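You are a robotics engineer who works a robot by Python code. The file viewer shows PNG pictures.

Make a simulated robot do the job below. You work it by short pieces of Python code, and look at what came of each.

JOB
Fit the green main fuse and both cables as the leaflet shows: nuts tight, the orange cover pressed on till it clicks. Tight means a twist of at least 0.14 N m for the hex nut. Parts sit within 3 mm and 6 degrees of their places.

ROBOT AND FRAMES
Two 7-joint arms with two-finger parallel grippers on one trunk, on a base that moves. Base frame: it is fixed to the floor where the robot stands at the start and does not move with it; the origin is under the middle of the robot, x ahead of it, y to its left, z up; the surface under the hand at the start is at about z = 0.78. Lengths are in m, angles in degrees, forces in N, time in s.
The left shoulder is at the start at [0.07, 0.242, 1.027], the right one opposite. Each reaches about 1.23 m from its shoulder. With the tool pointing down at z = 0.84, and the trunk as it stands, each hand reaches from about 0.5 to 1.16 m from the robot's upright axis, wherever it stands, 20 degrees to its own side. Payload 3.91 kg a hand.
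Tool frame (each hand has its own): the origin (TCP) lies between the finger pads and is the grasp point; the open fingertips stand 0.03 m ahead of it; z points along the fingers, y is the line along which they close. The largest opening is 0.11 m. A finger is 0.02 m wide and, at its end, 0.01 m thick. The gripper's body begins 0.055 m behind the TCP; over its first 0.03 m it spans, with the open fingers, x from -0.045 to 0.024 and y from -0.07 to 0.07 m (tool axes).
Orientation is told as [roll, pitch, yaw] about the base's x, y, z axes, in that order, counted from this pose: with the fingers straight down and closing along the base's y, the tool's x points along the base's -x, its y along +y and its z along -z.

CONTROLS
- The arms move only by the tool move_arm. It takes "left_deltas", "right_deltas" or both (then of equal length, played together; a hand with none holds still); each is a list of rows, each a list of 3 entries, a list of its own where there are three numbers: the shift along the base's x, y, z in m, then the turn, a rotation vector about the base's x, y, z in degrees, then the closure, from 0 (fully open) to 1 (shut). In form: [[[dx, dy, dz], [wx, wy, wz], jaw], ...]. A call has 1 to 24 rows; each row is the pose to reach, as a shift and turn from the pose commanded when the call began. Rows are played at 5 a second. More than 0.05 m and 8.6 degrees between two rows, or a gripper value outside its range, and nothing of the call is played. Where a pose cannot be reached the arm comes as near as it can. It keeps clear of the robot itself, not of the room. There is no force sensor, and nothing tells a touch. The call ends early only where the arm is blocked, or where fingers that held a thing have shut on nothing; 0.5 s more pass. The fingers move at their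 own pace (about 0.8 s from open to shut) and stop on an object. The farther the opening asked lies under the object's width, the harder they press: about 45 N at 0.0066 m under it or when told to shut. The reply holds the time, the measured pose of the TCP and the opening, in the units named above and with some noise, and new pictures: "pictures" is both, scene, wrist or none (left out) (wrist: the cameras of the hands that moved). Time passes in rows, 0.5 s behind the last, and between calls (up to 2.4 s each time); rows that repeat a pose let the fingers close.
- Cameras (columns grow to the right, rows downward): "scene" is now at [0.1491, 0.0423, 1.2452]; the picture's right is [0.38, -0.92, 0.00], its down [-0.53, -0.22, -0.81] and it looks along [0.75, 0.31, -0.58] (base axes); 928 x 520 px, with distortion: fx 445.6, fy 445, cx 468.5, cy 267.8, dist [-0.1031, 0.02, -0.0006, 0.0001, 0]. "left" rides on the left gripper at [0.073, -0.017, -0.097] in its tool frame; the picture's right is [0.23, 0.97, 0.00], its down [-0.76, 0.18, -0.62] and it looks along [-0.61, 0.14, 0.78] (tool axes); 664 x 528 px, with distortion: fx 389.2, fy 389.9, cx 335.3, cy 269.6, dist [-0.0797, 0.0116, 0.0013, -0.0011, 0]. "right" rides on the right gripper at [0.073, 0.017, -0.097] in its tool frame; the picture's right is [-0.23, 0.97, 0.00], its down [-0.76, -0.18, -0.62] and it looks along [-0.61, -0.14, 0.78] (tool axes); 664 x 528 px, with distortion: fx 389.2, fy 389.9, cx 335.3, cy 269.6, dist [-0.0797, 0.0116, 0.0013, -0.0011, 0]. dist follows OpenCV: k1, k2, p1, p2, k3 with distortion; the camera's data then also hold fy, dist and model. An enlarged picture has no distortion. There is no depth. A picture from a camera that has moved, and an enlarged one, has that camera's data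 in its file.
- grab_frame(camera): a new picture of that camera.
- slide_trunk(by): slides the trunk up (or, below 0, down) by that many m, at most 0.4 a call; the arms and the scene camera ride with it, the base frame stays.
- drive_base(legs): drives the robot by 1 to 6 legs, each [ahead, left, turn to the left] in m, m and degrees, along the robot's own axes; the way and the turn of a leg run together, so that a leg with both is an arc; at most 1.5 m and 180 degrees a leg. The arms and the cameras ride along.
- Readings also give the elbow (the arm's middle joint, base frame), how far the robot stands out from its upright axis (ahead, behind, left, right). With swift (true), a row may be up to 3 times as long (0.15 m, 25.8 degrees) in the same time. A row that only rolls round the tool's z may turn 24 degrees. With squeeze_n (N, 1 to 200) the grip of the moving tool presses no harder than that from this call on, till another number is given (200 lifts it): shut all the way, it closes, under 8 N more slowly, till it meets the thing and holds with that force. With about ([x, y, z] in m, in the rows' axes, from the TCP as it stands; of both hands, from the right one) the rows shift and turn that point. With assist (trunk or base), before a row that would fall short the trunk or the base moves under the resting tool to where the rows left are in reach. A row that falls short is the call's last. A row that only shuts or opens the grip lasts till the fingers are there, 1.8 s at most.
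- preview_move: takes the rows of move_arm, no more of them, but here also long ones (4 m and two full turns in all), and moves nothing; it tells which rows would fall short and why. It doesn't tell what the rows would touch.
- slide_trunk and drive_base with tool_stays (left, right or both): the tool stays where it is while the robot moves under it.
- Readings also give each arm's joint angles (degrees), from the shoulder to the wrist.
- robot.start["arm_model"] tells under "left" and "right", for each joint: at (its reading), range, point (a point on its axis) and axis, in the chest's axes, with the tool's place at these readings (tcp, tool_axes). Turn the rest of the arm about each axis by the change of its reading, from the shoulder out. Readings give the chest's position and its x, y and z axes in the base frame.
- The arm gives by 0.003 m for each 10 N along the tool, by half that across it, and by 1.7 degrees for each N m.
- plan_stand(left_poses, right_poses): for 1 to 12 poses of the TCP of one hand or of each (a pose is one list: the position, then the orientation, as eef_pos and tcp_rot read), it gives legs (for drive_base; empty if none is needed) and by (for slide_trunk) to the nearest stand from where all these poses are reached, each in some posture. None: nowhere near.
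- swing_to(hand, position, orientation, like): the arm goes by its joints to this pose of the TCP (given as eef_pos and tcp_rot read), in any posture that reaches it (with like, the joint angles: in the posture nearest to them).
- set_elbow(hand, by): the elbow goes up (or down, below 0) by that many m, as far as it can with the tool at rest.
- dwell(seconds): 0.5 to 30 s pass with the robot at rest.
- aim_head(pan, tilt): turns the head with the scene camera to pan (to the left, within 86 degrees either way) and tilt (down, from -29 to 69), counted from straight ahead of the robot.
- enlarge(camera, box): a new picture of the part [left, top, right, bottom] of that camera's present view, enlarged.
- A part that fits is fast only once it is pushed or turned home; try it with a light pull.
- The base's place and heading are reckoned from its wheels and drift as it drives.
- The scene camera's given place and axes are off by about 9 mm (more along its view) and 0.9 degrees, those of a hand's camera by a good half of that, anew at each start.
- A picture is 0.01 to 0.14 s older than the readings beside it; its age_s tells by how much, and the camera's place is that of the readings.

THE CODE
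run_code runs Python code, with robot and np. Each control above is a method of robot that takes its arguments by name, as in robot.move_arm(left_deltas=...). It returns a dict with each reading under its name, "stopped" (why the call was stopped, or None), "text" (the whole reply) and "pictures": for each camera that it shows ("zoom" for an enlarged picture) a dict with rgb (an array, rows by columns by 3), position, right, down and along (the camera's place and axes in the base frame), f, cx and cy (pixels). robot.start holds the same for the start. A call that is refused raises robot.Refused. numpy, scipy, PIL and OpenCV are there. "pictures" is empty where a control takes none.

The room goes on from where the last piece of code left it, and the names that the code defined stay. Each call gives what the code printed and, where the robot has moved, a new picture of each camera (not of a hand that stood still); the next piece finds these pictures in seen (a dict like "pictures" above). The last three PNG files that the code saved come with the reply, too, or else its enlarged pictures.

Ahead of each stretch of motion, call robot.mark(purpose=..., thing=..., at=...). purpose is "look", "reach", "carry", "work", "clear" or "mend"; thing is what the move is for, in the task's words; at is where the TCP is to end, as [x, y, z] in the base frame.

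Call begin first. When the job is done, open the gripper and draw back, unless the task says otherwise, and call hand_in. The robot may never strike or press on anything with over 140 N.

Request:
begin()

```text
The code runs in /workdir/runs/start0.
clock: 0.0
left_eef_pos: [0.4231, 0.5747, 1.1299]
left_tcp_rot: [0.0, 0.0, 0.0]
left_finger_gap: 0.1097
left_joint angles: [36.5, 120.9, -17.0, 123.1, 123.0, -94.5, 20.1]
left_elbow: [-0.0597, 0.711, 1.2624]
right_eef_pos: [0.639, 0.0488, 1.0703]
right_tcp_rot: [-0.1, 0.0, -0.1]
right_finger_gap: 0.11
right_joint angles: [90.2, 20.7, -63.3, 107.7, -81.4, 115.2, -91.1]
right_elbow: [0.5875, -0.4037, 1.0445]
trunk travel left (down, up): [-0.472, 0.468]
robot x, y, heading: [0.0029, 0.0019, -0.0]
stands out: [0.701, 0.27, 0.812, 0.486]
chest position: [0.0069, 0.0025, 1.0255]
chest axes: [[1.0, 0.0, -0.0065], [0.0, 1.0, -0.0036], [0.0065, 0.0036, 1.0]]
head pan, tilt: [22.6, 35.0]
at 0 s; pictures: scene, right, left
```

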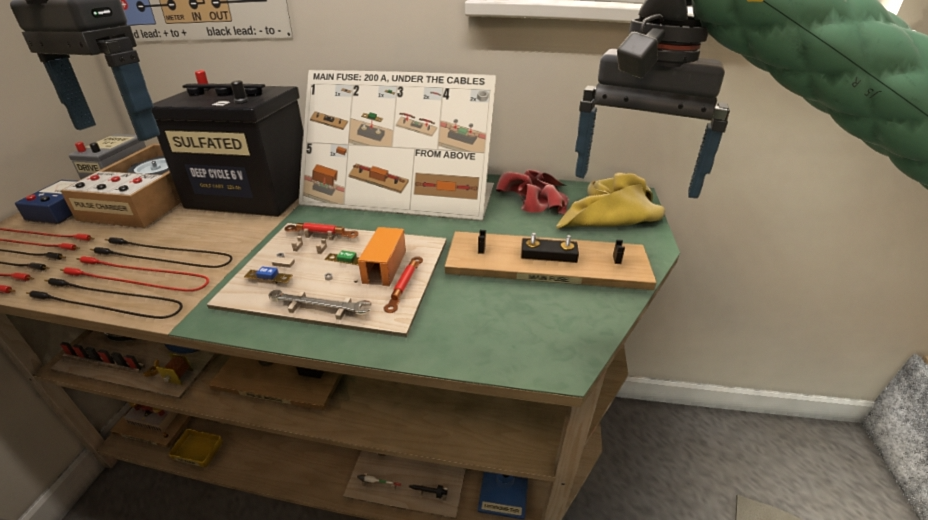

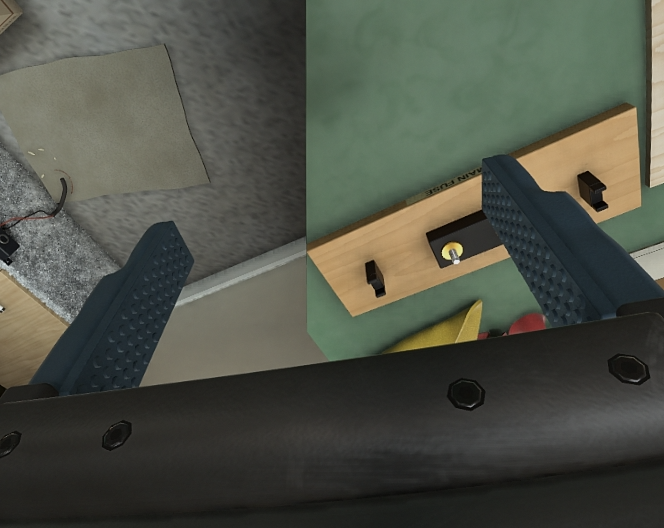

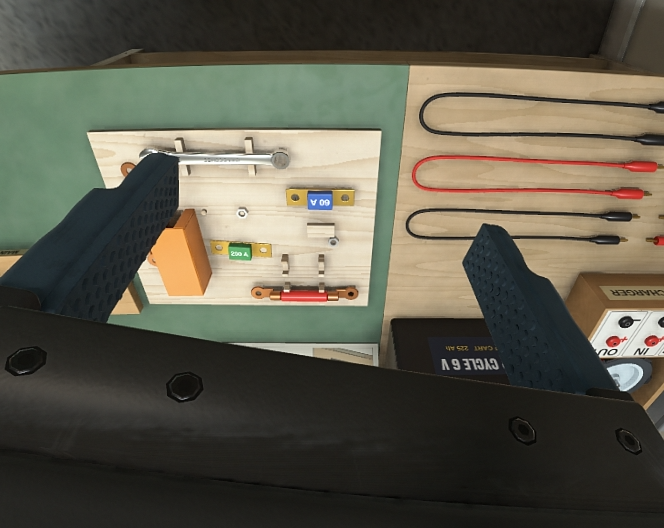

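```python
r=robot.enlarge(camera="scene", box=[295,60,505,225])
print(r['text'])
print(robot.start.keys())
print(robot.start['arm_model'])
```

```text
2.99 times; it has an f, cx and cy of its own
dict_keys(['stopped', 'text', 'clock', 'left_eef_pos', 'left_tcp_rot', 'left_finger_gap', 'left_joint angles', 'left_elbow', 'right_eef_pos', 'right_tcp_rot', 'right_finger_gap', 'right_joint angles', 'right_elbow', 'trunk travel left (down, up)', 'robot x, y, heading', 'stands out', 'chest position', 'chest axes', 'head pan, tilt', 'pictures', 'arm_model'])
{'left': {'at': [36.53, 120.92, -17.01, 123.07, 123.01, -94.5, 20.07], 'range': [[-66.0, 170.0], [-23.0, 147.0], [-147.0, 147.0], [2.0, 144.0], [-164.0, 164.0], [-115.0, 115.0], [-172.0, 172.0]], 'point': [[0.0633, 0.1522, 0.0017], [0.0633, 0.2388, 0.002], [0.0132, 0.3777, 0.0692], [-0.0696, 0.7074, 0.2398], [0.0887, 0.6824, 0.2742], [0.4063, 0.5662, 0.304], [0.407, 0.5665, 0.249]], 'axis': [[0.0, -1.0, -0.0036], [0.7996, -0.0022, 0.6005], [0.3086, -0.8564, -0.414], [0.2586, 0.4944, -0.8299], [-0.9355, 0.3423, -0.0876], [-0.3428, -0.9394, -0.0099], [-0.0121, -0.0062, 0.9999]], 'slides': [False, False, False, False, False, False, False], 'tcp': [0.4086, 0.5674, 0.114], 'tool_axes': [[-0.9999, -0.0002, -0.0121], [-0.0003, 1.0, 0.0061], [0.0121, 0.0062, -0.9999]]}, 'right': {'at': [90.24, 20.71, -63.3, 107.72, -81.38, 115.2, -91.07], 'range': [[-66.0, 170.0], [-23.0, 147.0], [-147.0, 147.0], [2.0, 144.0], [-164.0, 164.0], [-115.0, 115.0], [-172.0, 172.0]], 'point': [[0.0633, -0.1596, 0.0006], [0.0633, -0.2462, 0.0003], [0.215, -0.3036, 0.0017], [0.5807, -0.4065, 0.0219], [0.6191, -0.2655, 0.0963], [0.6231, 0.0407, 0.2428], [0.6237, 0.0411, 0.1878]], 'axis': [[0.0, -1.0, -0.0036], [0.0108, 0.0036, -0.9999], [0.9353, -0.3536, 0.0088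], [-0.1685, -0.4235, 0.8901], [0.0116, 0.9021, 0.4315], [-0.9998, 0.0187, -0.0121], [0.0122, 0.0061, -0.9999]], 'slides': [False, False, False, False, False, False, False], 'tcp': [0.6254, 0.0419, 0.0528], 'tool_axes': [[-0.9999, 0.0, -0.0122], [-0.0001, 1.0, 0.0061], [0.0122, 0.0061, -0.9999]]}}
at 0 s; pictures: 002_zoom.png
```

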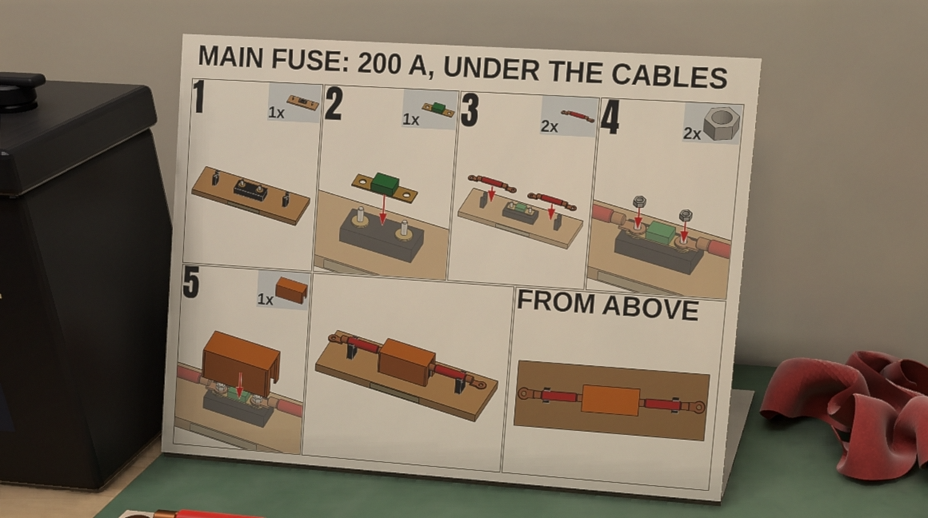

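```python
from PIL import Image
def zoom(cam, box, name=None):
    r=robot.enlarge(camera=cam, box=box)
    p=r['pictures']['zoom']
    if name: Image.fromarray(p['rgb']).save(name)
    return p
z1=zoom("scene",[385,85,500,155],'a1.png')
z2=zoom("scene",[298,140,420,212],'a2.png')
z3=zoom("scene",[200,205,450,345],'a3.png')
print({k:v for k,v in z3.items() if k!='rgb'}, z3['rgb'].shape)
print({k:v for k,v in robot.start['pictures']['left'].items() if k!='rgb'})
```

```text
{'position': array([0.1491, 0.0423, 1.2452]), 'right': array([ 3.841e-01, -9.233e-01,  8.000e-04]), 'down': array([-0.5348, -0.2232, -0.815 ]), 'along': array([ 0.7526,  0.3126, -0.5795]), 'f': 1580.6, 'cx': 993.3, 'cy': 231.8, 'age_s': 0.049} (518, 928, 3)
{'position': array([0.3504, 0.5576, 1.2267]), 'right': array([-0.227 ,  0.9739, -0.0013]), 'down': array([0.7629, 0.1786, 0.6214]), 'along': array([ 0.6054,  0.1401, -0.7835]), 'f': 389.2, 'cx': 335.3, 'cy': 269.6, 'fy': 389.9, 'dist': array([-0.0797,  0.0116,  0.0013, -0.0011,  0.    ]), 'model': 'radial', 'age_s': 0.027}
at 0 s; pictures: a1.png, a2.png, a3.png
```

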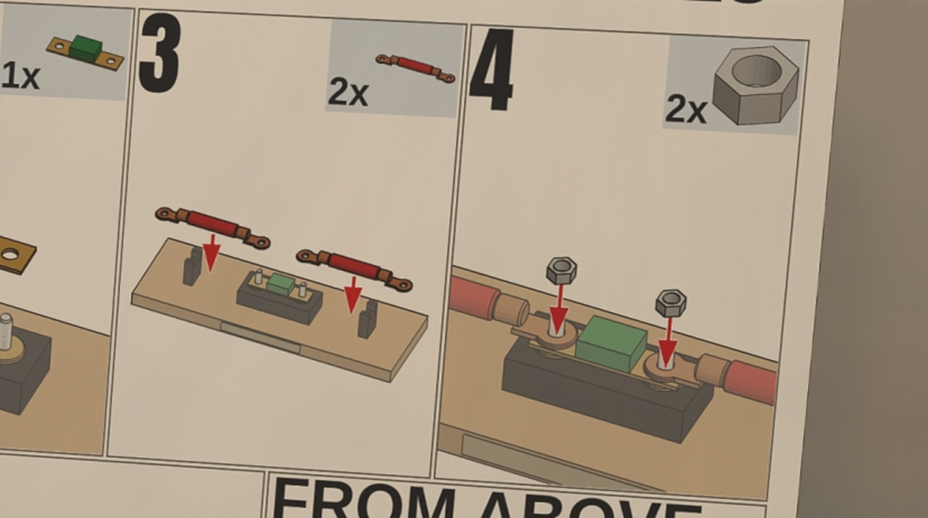

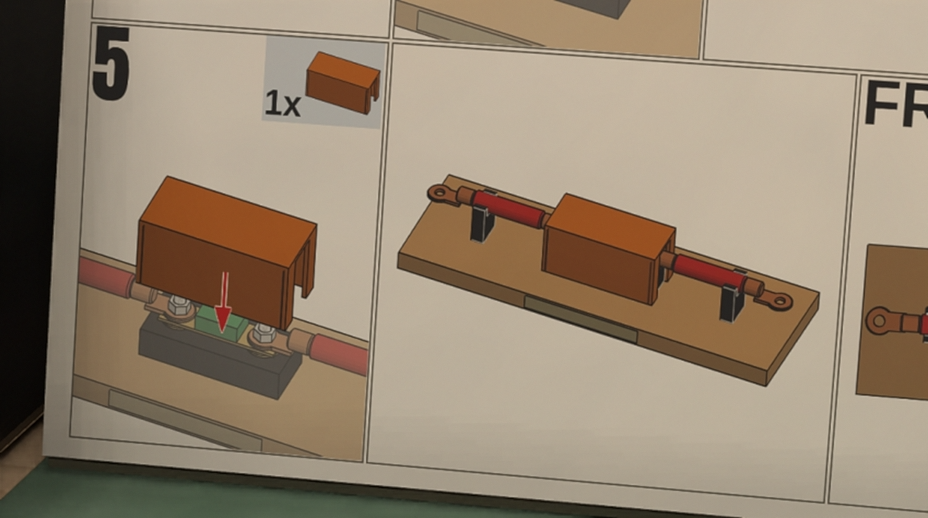

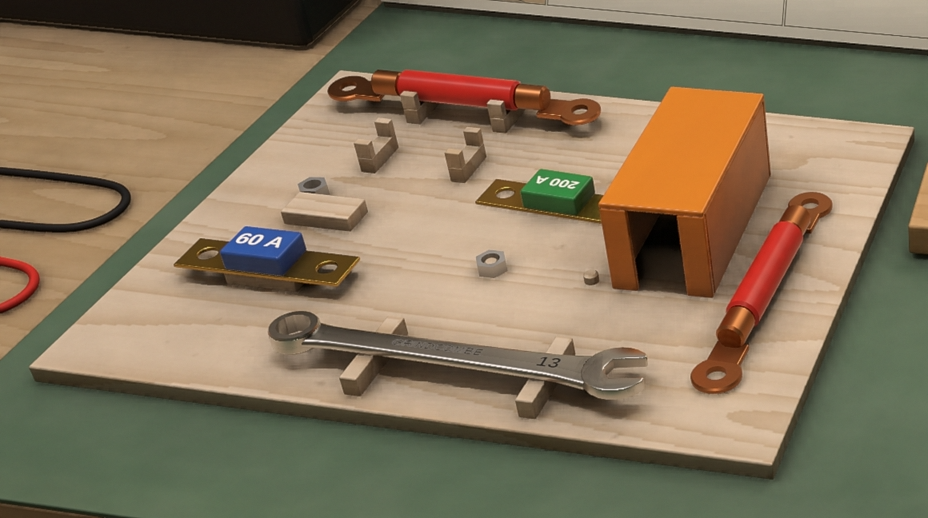

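```python
zl=zoom("left",[100,115,390,330],'a1.png')
zb=zoom("scene",[440,205,670,300],'a2.png')
zr=zoom("right",[300,90,660,330],'a3.png')
```

```text
at 0 s; pictures: a1.png, a2.png, a3.png
```

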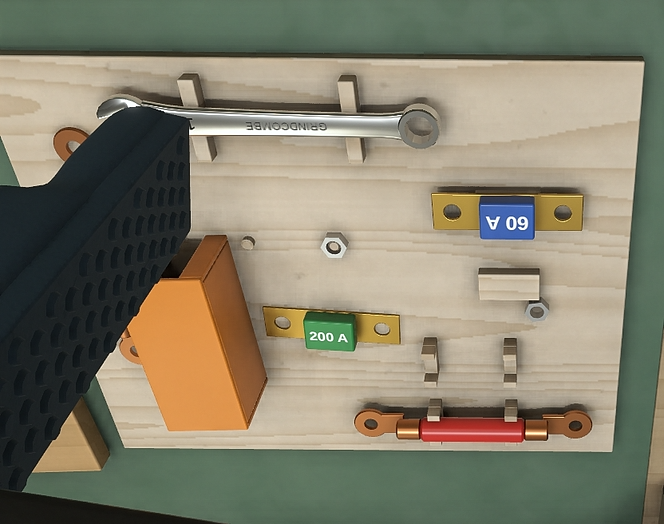

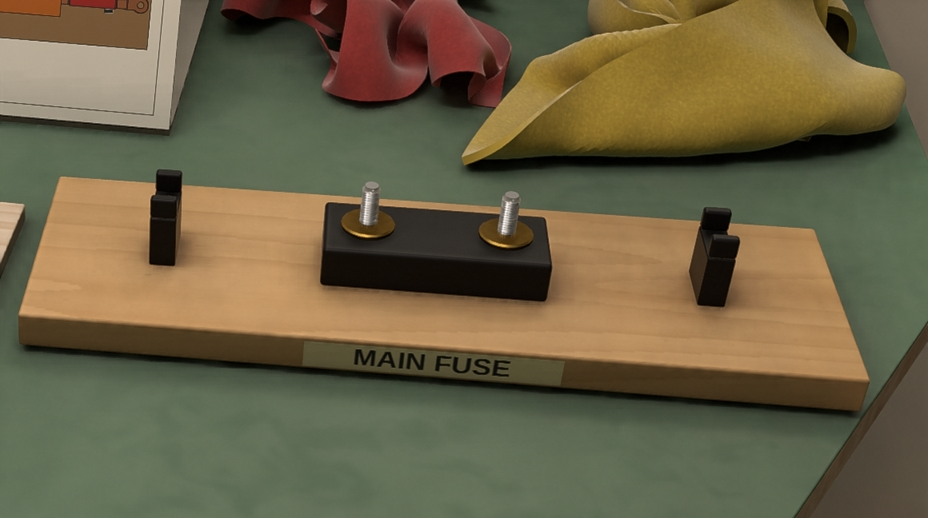

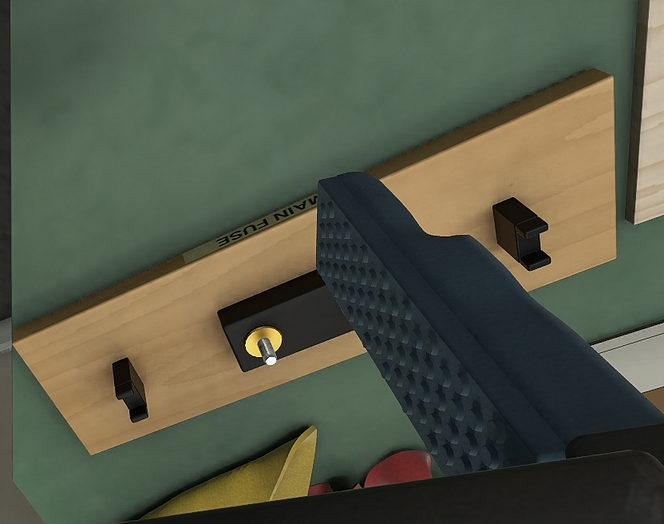

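```python
za=zoom("scene",[262,235,362,295],'a1.png')
zb2=zoom("left",[190,190,280,270],'a2.png')
zc=zoom("left",[270,205,370,305],'a3.png')
```

```text
at 0 s; pictures: a1.png, a2.png, a3.png
```

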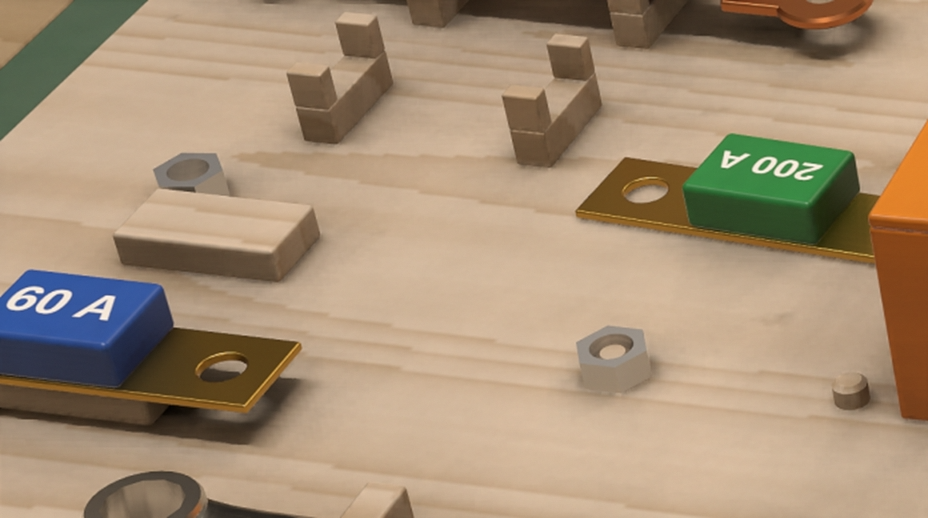

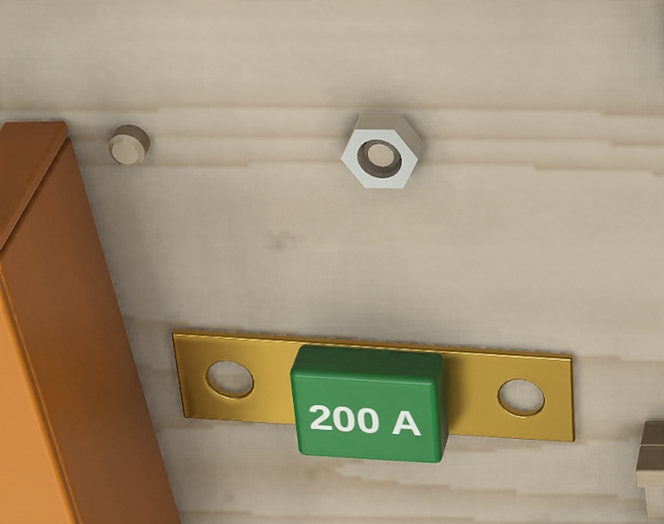

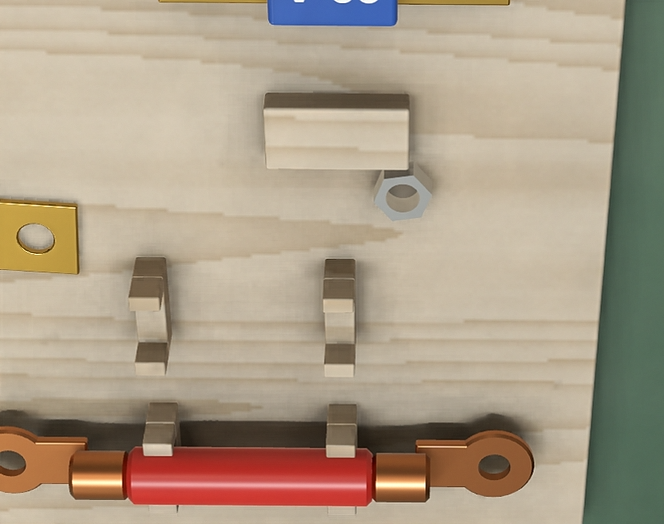

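```python
import cv2
from scipy.spatial.transform import Rotation as Rot
np.set_printoptions(precision=4, suppress=True, linewidth=150)
def camR(p): 
    M=np.stack([p['right'],p['down'],p['along']],1).astype(float)
    U,_,Vt=np.linalg.svd(M); return U@Vt
def norm_xy(p,u,v):
    fx=p['f']; fy=p.get('fy',fx)
    if 'dist' in p and p['dist'] is not None:
        K=np.array([[fx,0,p['cx']],[0,fy,p['cy']],[0,0,1.]])
        x,y=cv2.undistortPointsIter(np.array([[[u,v]]],float),K,np.array(p['dist'],float),None,None,(3,100,1e-9))[0,0]
    else: x,y=(u-p['cx'])/fx,(v-p['cy'])/fy
    return np.array([x,y,1.])
def ray(p,u,v):
    d=camR(p)@norm_xy(p,u,v); return np.array(p['position'],float), d/np.linalg.norm(d)
def onz(p,u,v,z):
    o,d=ray(p,u,v); return o+d*(z-o[2])/d[2]
def tri(*rays):
    A=np.zeros((3,3)); b=np.zeros(3)
    for o,d in rays:
        M=np.eye(3)-np.outer(d,d); A+=M; b+=M@o
    X=np.linalg.solve(A,b)
    return X, [round(float(np.linalg.norm(np.cross(X-o,d)))*1000,1) for o,d in rays]
def proj(p,X):
    q=camR(p).T@(np.array(X,float)-p['position']); x,y=q[:2]/q[2]
    if 'dist' in p and p['dist'] is not None:
        k1,k2,p1,p2,k3=p['dist']; r2=x*x+y*y; s=1+k1*r2+k2*r2*r2+k3*r2**3
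        x,y=x*s+2*p1*x*y+p2*(r2+2*x*x), y*s+p1*(r2+2*y*y)+2*p2*x*y
    return np.array([p['f']*x+p['cx'],p.get('fy',p['f'])*y+p['cy']])
print('nut1',tri(ray(za,611,346),ray(zb2,379,158)))
print('nut2',tri(ray(za,187,169),ray(zc,402,198)))
print('peg',tri(ray(za,850,382),ray(zb2,127,150)))
print('fuse hole L',tri(ray(za,645,189),ray(zb2,521,397)))
print('fuse corner',tri(ray(za,576,211),ray(zb2,573,357)),tri(ray(za,625,158),ray(zb2,574,441)))
print('fuse top',tri(ray(za,771,164),ray(zb2,367,416)))
print('cable1 holes',tri(ray(z3,350,88),ray(zl,575,426)),tri(ray(z3,579,109),ray(zl,371,424)))
print('tray corners',tri(ray(z3,30,367),ray(zl,644,61)),tri(ray(z3,340,71),ray(zl,612,451)),tri(ray(z3,914,127),ray(zl,124,447)))
print('cover top',tri(ray(z3,601,207),ray(zl,202,279)),tri(ray(z3,671,87),ray(zl,248,429)),tri(ray(z3,763,94),ray(zl,167,430)))
print('stud R top',tri(ray(zb,512,195),ray(zr,271,360)))
print('board corners',tri(ray(zb,19,316),ray(zr,613,76)),tri(ray(zb,61,177),ray(zr,616,259)),tri(ray(zb,813,229),ray(zr,92,455)),tri(ray(zb,869,381),ray(zr,13,343)))
```

```text
nut1 (array([0.6204, 0.4983, 0.7965]), [1.0, 1.0])
nut2 (array([0.6372, 0.6216, 0.7972]), [0.9, 0.9])
peg (array([0.6317, 0.4495, 0.7937]), [1.0, 1.0])
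fuse hole L (array([0.6749, 0.5317, 0.792 ]), [1.0, 1.0])
fuse corner (array([0.663 , 0.541 , 0.7911]), [0.8, 0.8]) (array([0.6844, 0.5441, 0.7912]), [1.1, 1.1])
fuse top (array([0.6801, 0.5014, 0.8024]), [0.3, 0.3])
cable1 holes (array([0.7186, 0.6667, 0.8002]), [1.2, 1.2]) (array([0.7466, 0.5341, 0.8016]), [1.1, 1.1])
tray corners (array([0.4805, 0.641 , 0.7909]), [0.7, 0.7]) (array([0.7452, 0.7005, 0.7893]), [0.9, 0.9]) (array([0.8197, 0.3676, 0.7884]), [1.3, 1.3])
cover top (array([0.6316, 0.4367, 0.8354]), [0.9, 0.9]) (array([0.7344, 0.4635, 0.8377]), [0.9, 0.9]) (array([0.7452, 0.4158, 0.8387]), [1.1, 1.1])
stud R top (array([0.8454, 0.1376, 0.8321]), [0.7, 0.7])
board corners (array([0.727 , 0.3287, 0.7914]), [1.3, 1.3]) (array([0.8468, 0.3614, 0.7902]), [1.2, 1.2]) (array([0.9498, 0.0046, 0.7852]), [1.1, 1.1]) (array([ 0.8252, -0.027 ,  0.7892]), [0.6, 0.6])
at 0 s; pictures: none, as the robot has not moved
```

```python
zs=zoom("scene",[510,222,590,268],'a1.png')
zf=zoom("scene",[560,90,740,205],'a2.png')
zk=zoom("scene",[345,220,445,320],'a3.png')
print(zs['f'],zf['f'],zk['f'])
```

```text
4977.8 1853.9 2285.6
at 0 s; pictures: a1.png, a2.png, a3.png
```

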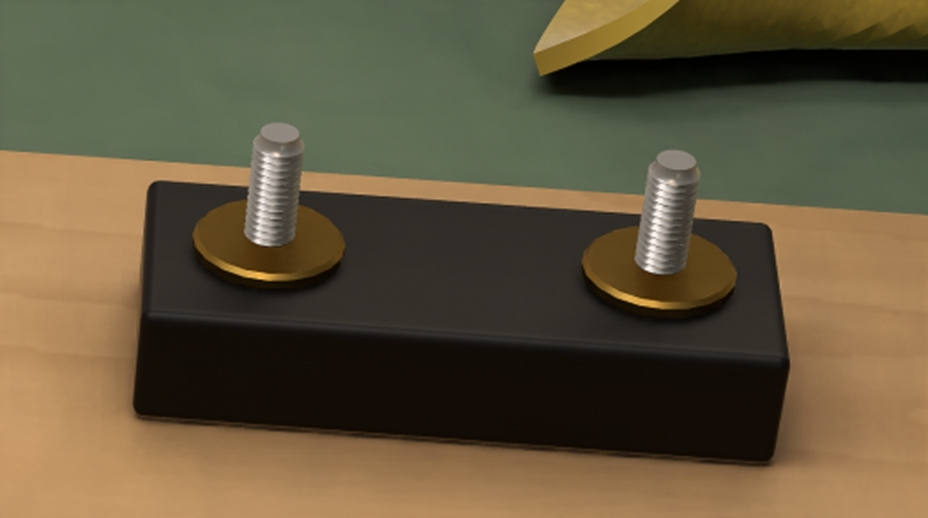

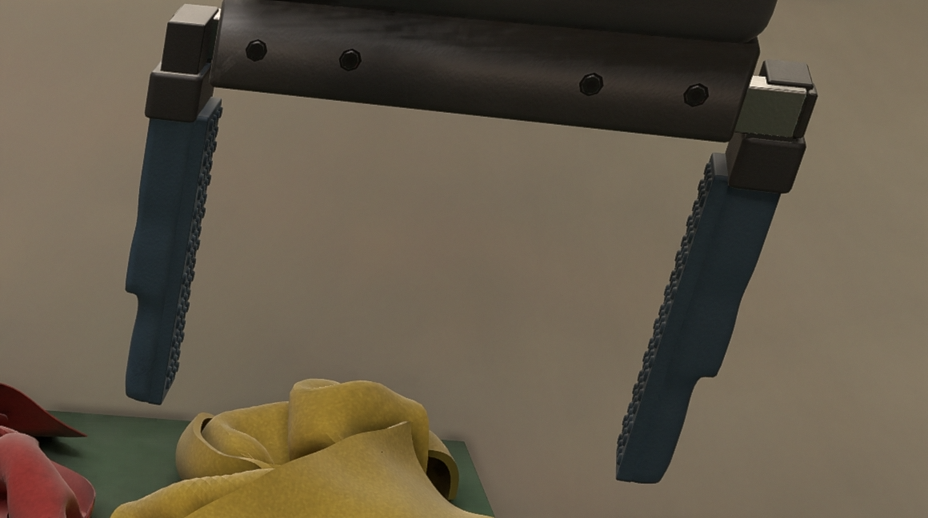

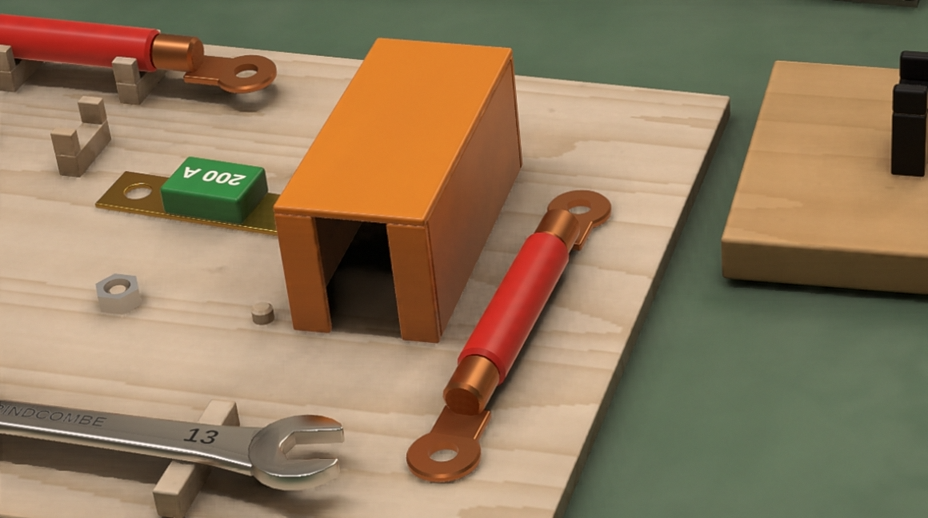

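```python
def d(a,b): return round(float(np.linalg.norm(a-b))*1000,1)
def ang(a,b): v=b-a; return round(float(np.degrees(np.arctan2(v[1],v[0]))),1)
h1=onz(zb2,521,397,.792);h2=onz(zb2,230,379,.792);print('fuse holes',h1,h2,d(h1,h2),ang(h1,h2))
print('hole dia',d(onz(zb2,498,397,.792),onz(zb2,544,397,.792)))
c=[onz(zb2,*q,.792) for q in [(173,333),(573,357),(574,441),(184,417)]];print(c,d(c[0],c[1]),d(c[1],c[2]))
c=[onz(zb2,*q,.8025) for q in [(291,370),(439,380),(441,462),(299,454)]];print(c,d(c[0],c[1]),d(c[1],c[2]))
sL=onz(zs,280,132,.832);sR=onz(zs,677,160,.832);print(sL,sR,d(sL,sR),ang(sL,sR))
for z in (.81,.812,.815): print(z,onz(zs,269,238,z),onz(zs,660,266,z))
print('cable2',onz(zk,443,456,.793),onz(zk,580,207,.793),onz(zl,75,144,.793),onz(zl,135,349,.793))
print('lug hole', d(onz(zc,478,465,.801),onz(zc,509,465,.801)), 'lug od',d(onz(zc,455,465,.801),onz(zc,535,465,.801)))
print('nut',[onz(zb2,*q,.7965) for q in [(341,157),(357,129),(395,130),(417,159),(402,188),(363,187)]])
print('nut2',[onz(zc,*q,.7965) for q in [(373,202),(383,179),(413,176),(432,195),(423,217),(393,221)]])
print('block',[onz(zc,*q,.798) for q in [(264,107),(410,109),(408,169),(266,168)]])
print('cover',[onz(zk,*q,.837) for q in [(274,209),(424,221),(513,47),(378,38)]],[onz(zk,*q,.79) for q in [(293,329),(438,341)]])
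```

```text
fuse holes [0.6761 0.5314 0.792 ] [0.6854 0.471  0.792 ] 61.1 -81.2
hole dia 9.8
[array([0.6762, 0.4589, 0.792 ]), array([0.6633, 0.5408, 0.792 ]), array([0.6851, 0.5438, 0.792 ]), array([0.6978, 0.4618, 0.792 ])] 83.0 22.0
[array([0.6722, 0.4852, 0.8025]), array([0.6678, 0.5151, 0.8025]), array([0.689 , 0.5175, 0.8025]), array([0.6937, 0.4881, 0.8025])] 30.2 21.3
[0.8294 0.1975 0.832 ] [0.8454 0.1367 0.832 ] 62.8 -75.2
0.81 [0.8324 0.1982 0.81  ] [0.8486 0.1372 0.81  ]
0.812 [0.8293 0.1975 0.812 ] [0.8454 0.1368 0.812 ]
0.815 [0.8245 0.1964 0.815 ] [0.8406 0.1362 0.815 ]
cable2 [0.5892 0.3565 0.793 ] [0.7235 0.381  0.793 ] [0.5916 0.3582 0.793 ] [0.7265 0.3813 0.793 ]
lug hole 8.7 lug od 22.5
nut [array([0.623 , 0.4907, 0.7965]), array([0.616 , 0.4933, 0.7965]), array([0.6145, 0.5005, 0.7965]), array([0.62  , 0.5052, 0.7965]), array([0.6273, 0.5029, 0.7965]), array([0.6289, 0.4954, 0.7965])]
nut2 [array([0.6416, 0.6146, 0.7965]), array([0.6341, 0.6155, 0.7965]), array([0.6315, 0.6227, 0.7965]), array([0.6361, 0.6288, 0.7965]), array([0.6433, 0.6281, 0.7965]), array([0.6463, 0.6209, 0.7965])]
block [array([0.619 , 0.5821, 0.798 ]), array([0.6114, 0.6173, 0.798 ]), array([0.6287, 0.6208, 0.798 ]), array([0.6366, 0.5859, 0.798 ])]
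cover [array([0.6294, 0.4366, 0.837 ]), array([0.6419, 0.3895, 0.837 ]), array([0.7468, 0.4167, 0.837 ]), array([0.7339, 0.4638, 0.837 ])] [array([0.6285, 0.4366, 0.79  ]), array([0.6412, 0.3895, 0.79  ])]
at 0 s; pictures: none, as the robot has not moved
```

```python
zf2=zoom("scene",[30,40,190,150],'a1.png')
zfa=zoom("left",[90,135,210,255],'a2.png')
zfb=zoom("left",[445,210,565,330],'a3.png')
```

```text
at 0 s; pictures: a1.png, a2.png, a3.png
```

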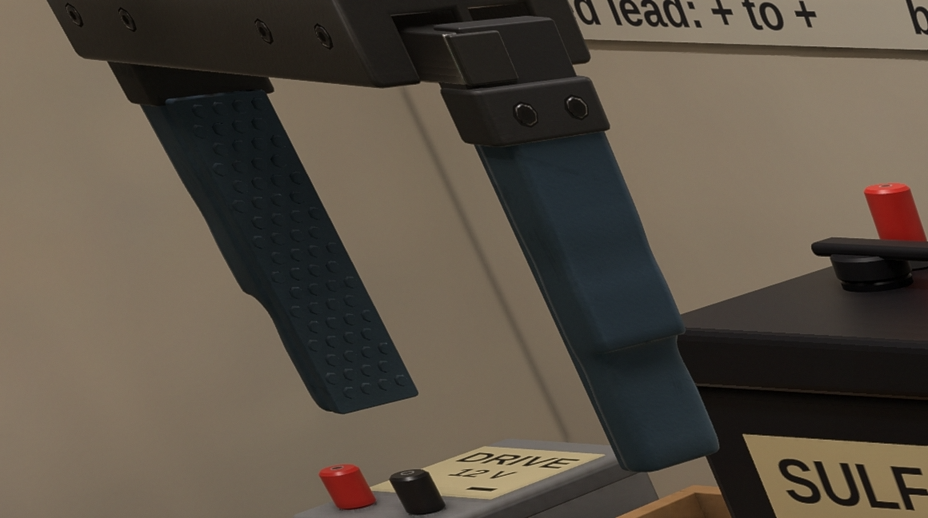

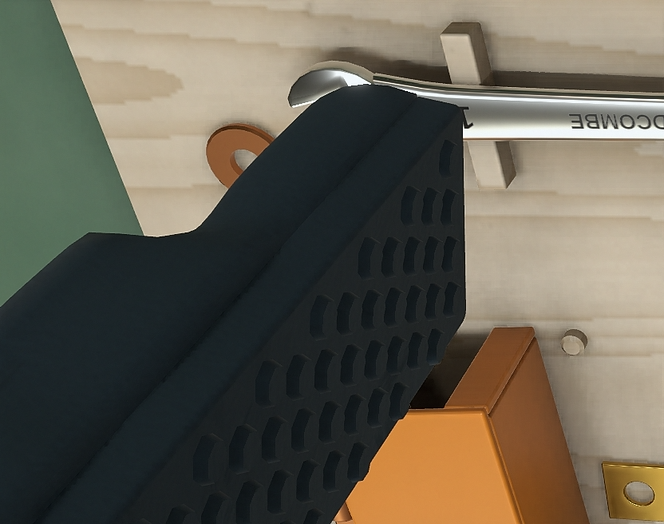

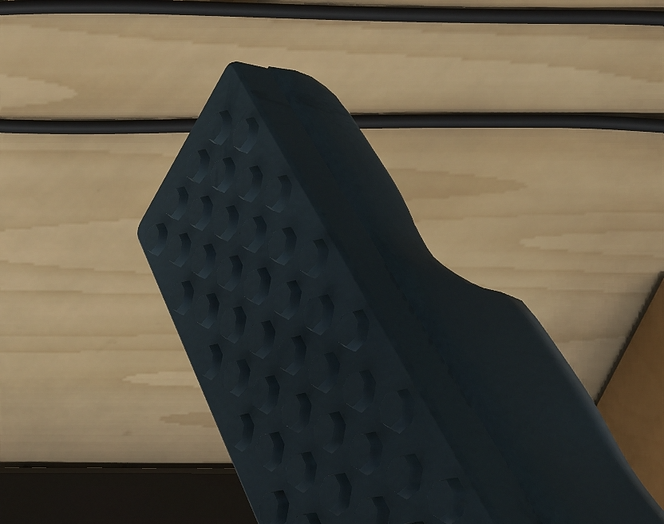

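```python
R0=np.diag([-1.,1,-1])
def Rtool(rpy): return Rot.from_euler('xyz',rpy,degrees=True).as_matrix()@R0
st=robot.start
P0=np.array(st['left_eef_pos']); RT0=Rtool(st['left_tcp_rot'])
pl=st['pictures']['left']
print('cam in tool',RT0.T@(pl['position']-P0)); print(RT0.T@camR(pl))
def toolray(p,u,v,P,R):
    o,dd=ray(p,u,v); return R.T@(o-P),R.T@dd
for z_,q in [(zfa,(463,106)),(zfa,(466,320)),(zfb,(233,61)),(zfb,(136,234))]:
    o,dd=toolray(z_,*q,P0,RT0); print(o+dd*(0.03-o[2])/dd[2], dd)
for k in range(4):
    g=robot.grab_frame(camera='left'); print({k:v for k,v in g.items() if k not in('pictures',)}, g['pictures']['left']['position'],g['pictures']['left']['along'])
help(robot.move_arm); help(robot.preview_move)
```

```text
cam in tool [ 0.0727 -0.0171 -0.0968]
[[ 0.227  -0.7629 -0.6054]
 [ 0.9739  0.1786  0.1401]
 [ 0.0013 -0.6214  0.7835]]
[ 0.0106 -0.058   0.03  ] [-0.4225 -0.278   0.8627]
[-0.0095 -0.0581  0.03  ] [-0.5251 -0.2619  0.8098]
[0.01  0.056 0.03 ] [-0.3939  0.4589  0.7964]
[-0.0101  0.0558  0.03  ] [-0.4926  0.4338  0.7544]
{'stopped': None, 'text': 'taken', 'taken': ''} [0.3504 0.5576 1.2267] [ 0.6054  0.1401 -0.7835]
{'stopped': None, 'text': 'taken', 'taken': ''} [0.3504 0.5576 1.2267] [ 0.6054  0.1401 -0.7835]
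{'stopped': None, 'text': 'taken', 'taken': ''} [0.3504 0.5576 1.2267] [ 0.6054  0.1401 -0.7835]
{'stopped': None, 'text': 'taken', 'taken': ''} [0.3504 0.5576 1.2267] [ 0.6054  0.1401 -0.7835]
Help on function call in module __main__:

call(**given)

Help on function call in module __main__:

call(**given)
at 0 s; pictures: none, as the robot has not moved
```

```python
ps=st['pictures']['scene']
print('leaflet',onz(ps,300,204,.78),onz(ps,483,219,.78))
print('battery',onz(ps,280,215,.78),onz(ps,182,209,.78),onz(ps,299,198,.78))
print('battery top',tri(ray(ps,253,106),ray(pl,401,345)))
print('saddles',tri(ray(zb,163,199),ray(zr,537,229)),tri(ray(zb,169,174),ray(zr,540,262)),tri(ray(zb,726,239),ray(zr,136,401)),tri(ray(zb,718,212),ray(zr,139,417)))

class S: pass
S.P=np.array(st['left_eef_pos'],float); S.R=Rot.identity(); S.jaw=0.0; S.log=[]; S.last=st
def Rz(y): return Rot.from_euler('z',y,degrees=True)
def gap2jaw(g): return float(np.clip(1-g/0.11,0,1))
def mj(t): return t*t*(3-2*t)
def bez(ctrl,n=400):
    # B-spline through the control polygon (rounded corners)
    from scipy.interpolate import BSpline
    c=np.array(ctrl,float); k=min(3,len(c)-1)
    kn=np.r_[np.zeros(k),np.linspace(0,1,len(c)-k+1),np.ones(k)]
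    return BSpline(kn,c,k)(np.linspace(0,1,n))
def make_rows(ctrl,dyaw=0,jaw=None,n=None,v=0.04,w=8.0,yaw_span=(0,1),jaw_span=(0,1),tilt=None):
    pts=bez([S.P]+[np.array(c,float) for c in ctrl]); s=np.r_[0,np.cumsum(np.linalg.norm(np.diff(pts,axis=0),axis=1))]
    L=s[-1]; jaw=S.jaw if jaw is None else jaw
    def build(n):
        rows=[]
        for i in range(1,n+1):
            t=i/n; u=mj(t)
            p=np.array([np.interp(u*L,s,pts[:,k]) for k in range(3)]) if L>1e-9 else pts[-1]
            a=mj(np.clip((t-yaw_span[0])/(yaw_span[1]-yaw_span[0]),0,1))
            b=np.clip((t-jaw_span[0])/(jaw_span[1]-jaw_span[0]),0,1)
            R=Rz(dyaw*a)
            if tilt is not None: R=Rot.from_rotvec(np.array(tilt)*a,degrees=True)*R
            rows.append([[float(x) for x in p-S.P],[float(x) for x in R.as_rotvec(degrees=True)],float(S.jaw+(jaw-S.jaw)*b)])
        return rows
    if n: return build(n)
    for n in range(1,60):
        rows=build(n); pp=np.array([[0,0,0]]+[r[0] for r in rows]); rr=Rot.from_rotvec([[0,0,0]]+[r[1] for r in rows],degrees=True)
        if np.linalg.norm(np.diff(pp,axis=0),axis=1).max()<=v and np.degrees((rr[1:]*rr[:-1].inv()).magnitude()).max()<=w: return rows
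def play(rows,pictures='none',**kw):
    r=robot.move_arm(left_deltas=rows,pictures=pictures,**kw)
    S.P=S.P+np.array(rows[-1][0]); S.R=Rot.from_rotvec(rows[-1][1],degrees=True)*S.R; S.jaw=rows[-1][2]; S.last=r
    S.log.append((S.P.copy(),S.R,{k:v for k,v in r.items() if k!='pictures'}))
    print('t',r['clock'],'rows',len(rows),'stop',r['stopped'],'| cmd',S.P,S.R.as_euler('xyz',degrees=True).round(1),'| err mm',((np.array(r['left_eef_pos'])-S.P)*1000).round(1),'rot',r['left_tcp_rot'],'gap',r['left_finger_gap'],'\n   q',r['left_joint angles'],'elbow',r['left_elbow'],'chest',r.get('chest position'))
    return r
def yaw(): return S.R.as_euler('xyz',degrees=True)[2]
rows=make_rows([[0.60,0.52,1.08],[0.672,0.503,0.95]],dyaw=-81.2,jaw=gap2jaw(0.045))
print(len(rows)); print(robot.preview_move(left_deltas=rows))
```

```text
leaflet [0.8381 0.7488 0.78  ] [0.9313 0.3338 0.78  ]
battery [0.7788 0.7557 0.78  ] [0.7142 1.0018 0.78  ] [0.8619 0.7721 0.78  ]
battery top (array([0.6253, 0.6466, 1.0339]), [52.2, 52.2])
saddles (array([0.7888, 0.2843, 0.828 ]), [1.1, 1.1]) (array([0.8114, 0.2902, 0.8276]), [1.3, 1.3]) (array([0.8786, 0.0461, 0.8115]), [2.6, 2.6]) (array([0.8842, 0.0493, 0.8217]), [0.3, 0.3])
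16
{'stopped': None, 'text': 'every row is in reach', 'every row is in reach': '', 'pictures': {}}
at 0 s; pictures: scene
```

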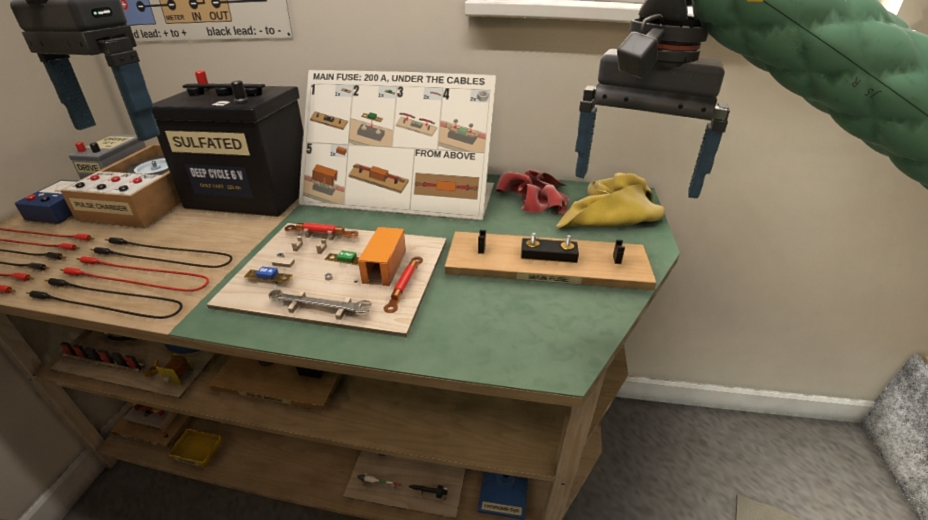

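```python
robot.mark(purpose="reach",thing="green main fuse",at=[0.681,0.501,0.823])
rows=make_rows([[0.64,0.512,1.05],[0.680,0.501,0.905]],dyaw=-81.2,jaw=gap2jaw(0.045))
r=play(rows)
def shot(cam='left',box=None,name=None):
    if box is None: p=robot.grab_frame(camera=cam)['pictures'][cam]
    else: p=robot.enlarge(camera=cam,box=[int(round(b)) for b in box])['pictures']['zoom']
    p=dict(p); p['cam']=cam; p['k']=len(S.log)
    p['P']=np.array(S.last['left_eef_pos']); p['R']=Rtool(S.last['left_tcp_rot']); p['Pc']=S.P.copy(); p['gap']=S.last['left_finger_gap']
    if name: Image.fromarray(p['rgb']).save(name)
    return p
v1=shot()
print(v1['R'].T@(v1['position']-v1['P'])); print(v1['R'].T@camR(v1))
```

```text
t 4.4 rows 16 stop None | cmd [0.68  0.501 0.905] [  0.    0.  -81.2] | err mm [-1.  -0.4  2.4] rot [0.1, 0.1, -81.0] gap 0.045 
   q [-30.3, 119.0, 22.8, 110.4, 109.9, -71.7, -50.4] elbow [0.2365, 0.707, 1.2467] chest [0.0094, 0.0044, 1.0265]
[ 0.0721 -0.0166 -0.0969]
[[ 0.2295 -0.7604 -0.6076]
 [ 0.9733  0.1798  0.1426]
 [ 0.0008 -0.6241  0.7813]]
at 4 s; pictures: scene, left
```

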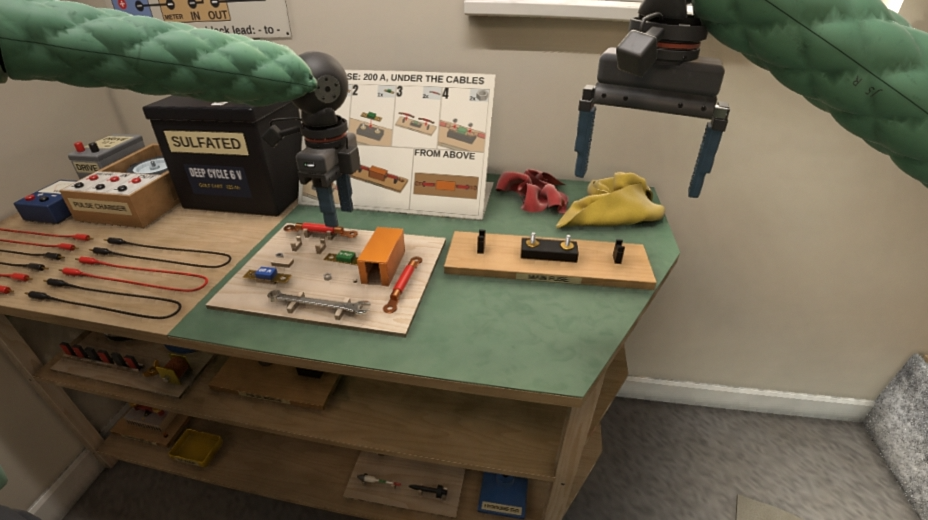

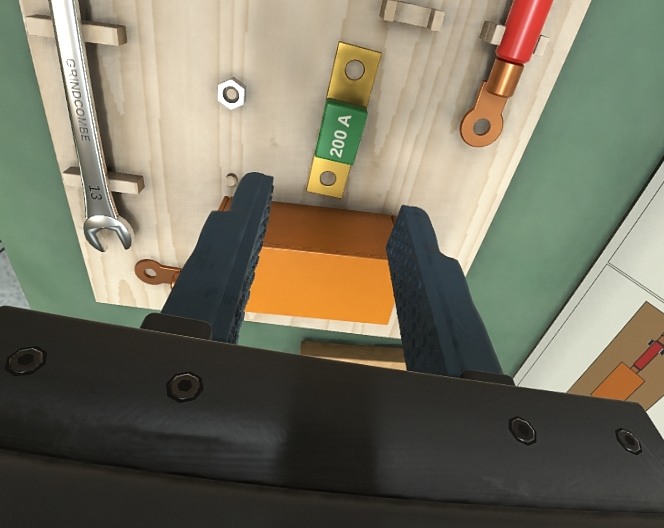

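```python
b1=shot('left',[200,25,420,205],'a1.png')
b2=shot('left',[365,80,535,260],'a2.png')
b3=shot('left',[80,150,290,320],'a3.png')
print(b1['position'],v1['position'],b3['position'])
```

```text
[0.6512 0.569  1.0044] [0.6512 0.569  1.0044] [0.6512 0.569  1.0044]
at 4 s; pictures: a1.png, a2.png, a3.png
```

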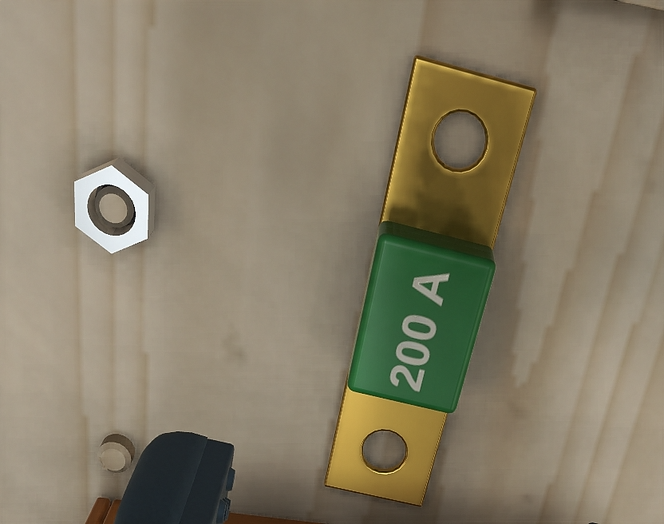

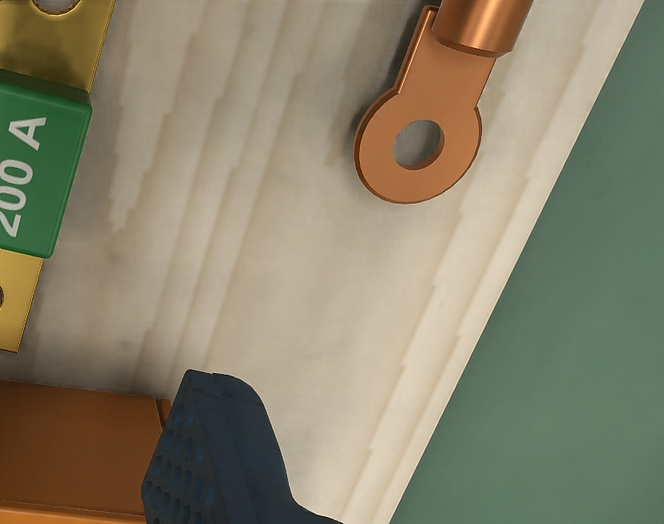

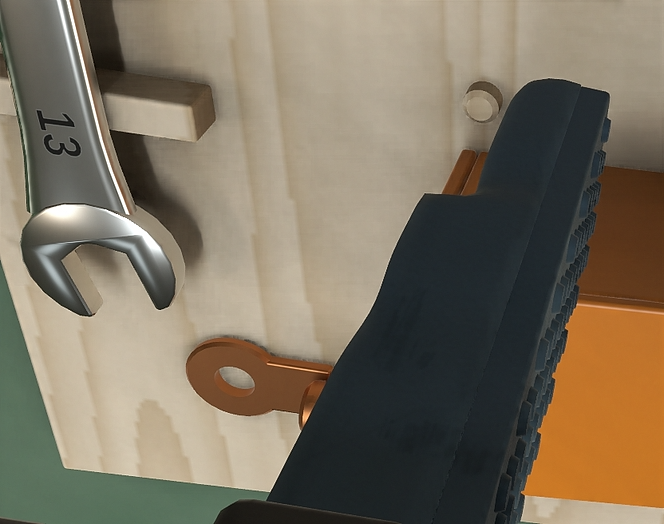

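```python
from scipy.optimize import least_squares
Mt=np.array([0.0727,-0.0169,-0.0969]); MR=np.array([[0.228,-0.7617,-0.6065],[0.9736,0.179,0.1415],[0.0005,-0.6228,0.7824]]); U,_,Vt=np.linalg.svd(MR); MR=U@Vt
def toolpose(p):
    Rc=camR(p); R=Rc@MR.T; return np.array(p['position'])-R@Mt, R
obs={ 'nut1':[(zb2,379,158),(b1,111.5,209.5)],
 'peg':[(zb2,127,150),(b1,114,457),(b3,482,106)],
 'fh1':[(zb2,521,397),(b1,459.5,140.5)],
 'fh2':[(zb2,230,379),(b1,384.5,451)],
 'fc1':[(zb2,573,357),(b1,415,57)],
 'fc2':[(zb2,575,442),(b1,536,89)],
 'fc3':[(zb2,173,333),(b1,325,486)],
 'fc4':[(zb2,184,417),(b1,422,505)],
 'c1b':[(zl,371,424),(b2,419,145)],
 'c2a':[(zl,75,145),(b3,234,382)],
}
fobs=[(zfa,463,105,+1,-1,.11),(zfa,466,320,-1,-1,.11),(zfb,233,60,+1,+1,.11),(zfb,136,234,-1,+1,.11),
      (b1,234,444,+1,-1,.045),(b2,187,369,+1,+1,.045),(b2,141,485,-1,+1,.045)]
S.cal=np.zeros(6)
def corr(p,cal=None):
    cal=S.cal if cal is None else cal
    Rc=camR(p); q=dict(p); q['position']=np.array(p['position'])+Rc@(MR.T@cal[:3]); R=Rc@Rot.from_rotvec(cal[3:6]).as_matrix()
    q['right'],q['down'],q['along']=R.T; return q
def BA(use_f=True,verbose=True):
    names=list(obs); X0=np.array([tri(*[ray(p,u,v) for p,u,v in obs[n]])[0] for n in names])
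    keys=sorted({tuple(np.round(p['position'],4)) for n in names for p,_,_ in obs[n]})
    def res(x):
        cal=x[:6]; e,zt,hw=x[6:9]; X=x[9:9+3*len(names)].reshape(-1,3); D=x[9+3*len(names):].reshape(-1,6); out=[]
        for n,Xn in zip(names,X):
            for p,u,v in obs[n]:
                q=corr(p,cal+D[keys.index(tuple(np.round(p['position'],4)))]); out+=list((proj(q,Xn)-[u,v])/1.0)
        if use_f:
          for p,u,v,sx,sy,g in fobs:
            P,R=toolpose(p); out+=list((proj(corr(p,cal),P+R@np.array([sx*hw,sy*(g/2+e),zt]))-[u,v])/2.0)
        out+=list(cal[:3]/0.004)+list(cal[3:]/0.008)+[(e-0.0005)/0.001,(zt-0.03)/0.002,(hw-0.01)/0.001]
        out+=list((D[:,:3]/0.0002).ravel())+list((D[:,3:]/0.0006).ravel())
        return np.array(out)
    s=least_squares(res,np.r_[np.zeros(6),0,0.03,0.01,X0.ravel(),np.zeros(6*len(keys))],x_scale=0.001)
    C=np.linalg.inv(s.jac.T@s.jac); sd=np.sqrt(np.diag(C))
    print('cost',round(s.cost,1),'dt mm',s.x[:3]*1000,'+-',sd[:3]*1000,'dr deg',np.degrees(s.x[3:6]),'+-',np.degrees(sd[3:6]),'e,zt,hw',s.x[6:9]*1000,'+-',sd[6:9]*1000)
    X=dict(zip(names,s.x[9:9+3*len(names)].reshape(-1,3)))
    if verbose:
        for i,n in enumerate(names): print(n,X[n],(sd[9+3*i:12+3*i]*1000).round(1))
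        print(s.x[9+3*len(names):].reshape(-1,6)*1000)
    return s.x[:6],X
BA(False,False)
S.cal,W=BA()
print(toolpose(v1)[0], Rot.from_matrix(toolpose(v1)[1]@R0).as_euler('xyz',degrees=True))
print(toolpose(pl)[0], Rot.from_matrix(toolpose(pl)[1]@R0).as_euler('xyz',degrees=True))
print(S.last['text'])
```

```text
cost 6.6 dt mm [-5.7859 -0.2863 -0.0152] +- [2.1326 2.3814 4.    ] dr deg [ 0.4913  0.0552 -0.2303] +- [0.2593 0.3209 0.4065] e,zt,hw [ 0.5 30.  10. ] +- [1. 2. 1.]
cost 11.9 dt mm [-1.8727  0.884   2.3991] +- [0.4902 0.3052 1.8493] dr deg [ 0.0271  0.111  -0.2168] +- [0.1224 0.082  0.0804] e,zt,hw [ 0.6846 29.3839  9.7949] +- [0.25   1.7924 0.0984]
nut1 [0.623  0.4999 0.7952] [0.3 0.4 2.1]
peg [0.6343 0.4511 0.7927] [0.3 0.5 2.1]
fh1 [0.677  0.5336 0.791 ] [0.4 0.4 2.3]
fh2 [0.6868 0.4732 0.7908] [0.4 0.5 2.2]
fc1 [0.6647 0.5425 0.7904] [0.4 0.4 2.2]
fc2 [0.6858 0.5461 0.7915] [0.4 0.4 2.3]
fc3 [0.6778 0.4609 0.7909] [0.4 0.5 2.2]
fc4 [0.6993 0.4642 0.7904] [0.4 0.6 2.3]
c1b [0.748  0.5364 0.8014] [1.3 0.6 3.3]
c2a [0.5961 0.3585 0.7907] [0.4 0.7 2.1]
[[-0.0343  0.0303 -0.0477 -0.1669  0.1194 -0.3187]
 [-0.0245 -0.0389  0.0476  0.1137 -0.106   0.2289]]
[0.6796 0.4999 0.9075] [  0.1133   0.0022 -80.9186]
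[0.423  0.5743 1.1297] [-0.0582  0.0904 -0.0646]
clock: 4.4
left_eef_pos: [0.679, 0.5006, 0.9074]
left_tcp_rot: [0.1, 0.1, -81.0]
left_finger_gap: 0.045
left_joint angles: [-30.3, 119.0, 22.8, 110.4, 109.9, -71.7, -50.4]
left_elbow: [0.2365, 0.707, 1.2467]
right_eef_pos: [0.6387, 0.049, 1.0708]
right_tcp_rot: [-0.1, 0.1, -0.1]
right_finger_gap: 0.11
right_joint angles: [90.4, 20.7, -63.2, 108.0, -81.2, 115.3, -90.7]
right_elbow: [0.5878, -0.4011, 1.0494]
left joints allow a turn about the tool's z of: [120.0, -240.0]
trunk travel left (down, up): [-0.472, 0.468]
robot x, y, heading: [0.0029, 0.0019, -0.0]
stands out: [0.742, 0.27, 0.811, 0.485]
chest position: [0.0094, 0.0044, 1.0265]
chest axes: [[1.0, -0.0001, -0.0088], [0.0, 1.0, -0.0034], [0.0088, 0.0034, 1.0]]
head pan, tilt: [22.6, 35.0]
at 4 s; pictures: none, as the robot has not moved
```

```python
def now():
    p=shot(); P,R=toolpose(p); e=Rot.from_matrix(R@R0).as_euler('xyz',degrees=True)
    S.err=P-S.P; S.Pm=P; S.Rm=R; S.em=e; print('meas',P,e.round(2),'err mm',(S.err*1000).round(1)); return p
now()
rows=make_rows([np.array([0.6819,0.5034,0.823])-S.err],dyaw=0.1,jaw=gap2jaw(0.036),n=6)
r=play(rows); v2=now()
c1=shot('left',[240,70,460,300],'a1.png')
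s1=shot('scene',[305,228,385,278],'a2.png')
```

```text
meas [0.6796 0.4999 0.9075] [  0.11   0.   -80.92] err mm [-0.4 -1.1  2.5]
t 5.9 rows 6 stop None | cmd [0.6823 0.5045 0.8205] [  0.    0.  -81.1] | err mm [-1.2 -0.7  1.6] rot [-0.3, -0.1, -81.4] gap 0.0378 
   q [-37.6, 119.1, 21.7, 110.3, 106.0, -64.6, -49.8] elbow [0.2648, 0.7063, 1.2237] chest [0.0098, 0.0045, 1.0265]
meas [0.6824 0.5043 0.8232] [ -0.19  -0.12 -81.31] err mm [ 0.1 -0.2  2.7]
at 6 s; pictures: scene, left, a1.png, a2.png
```

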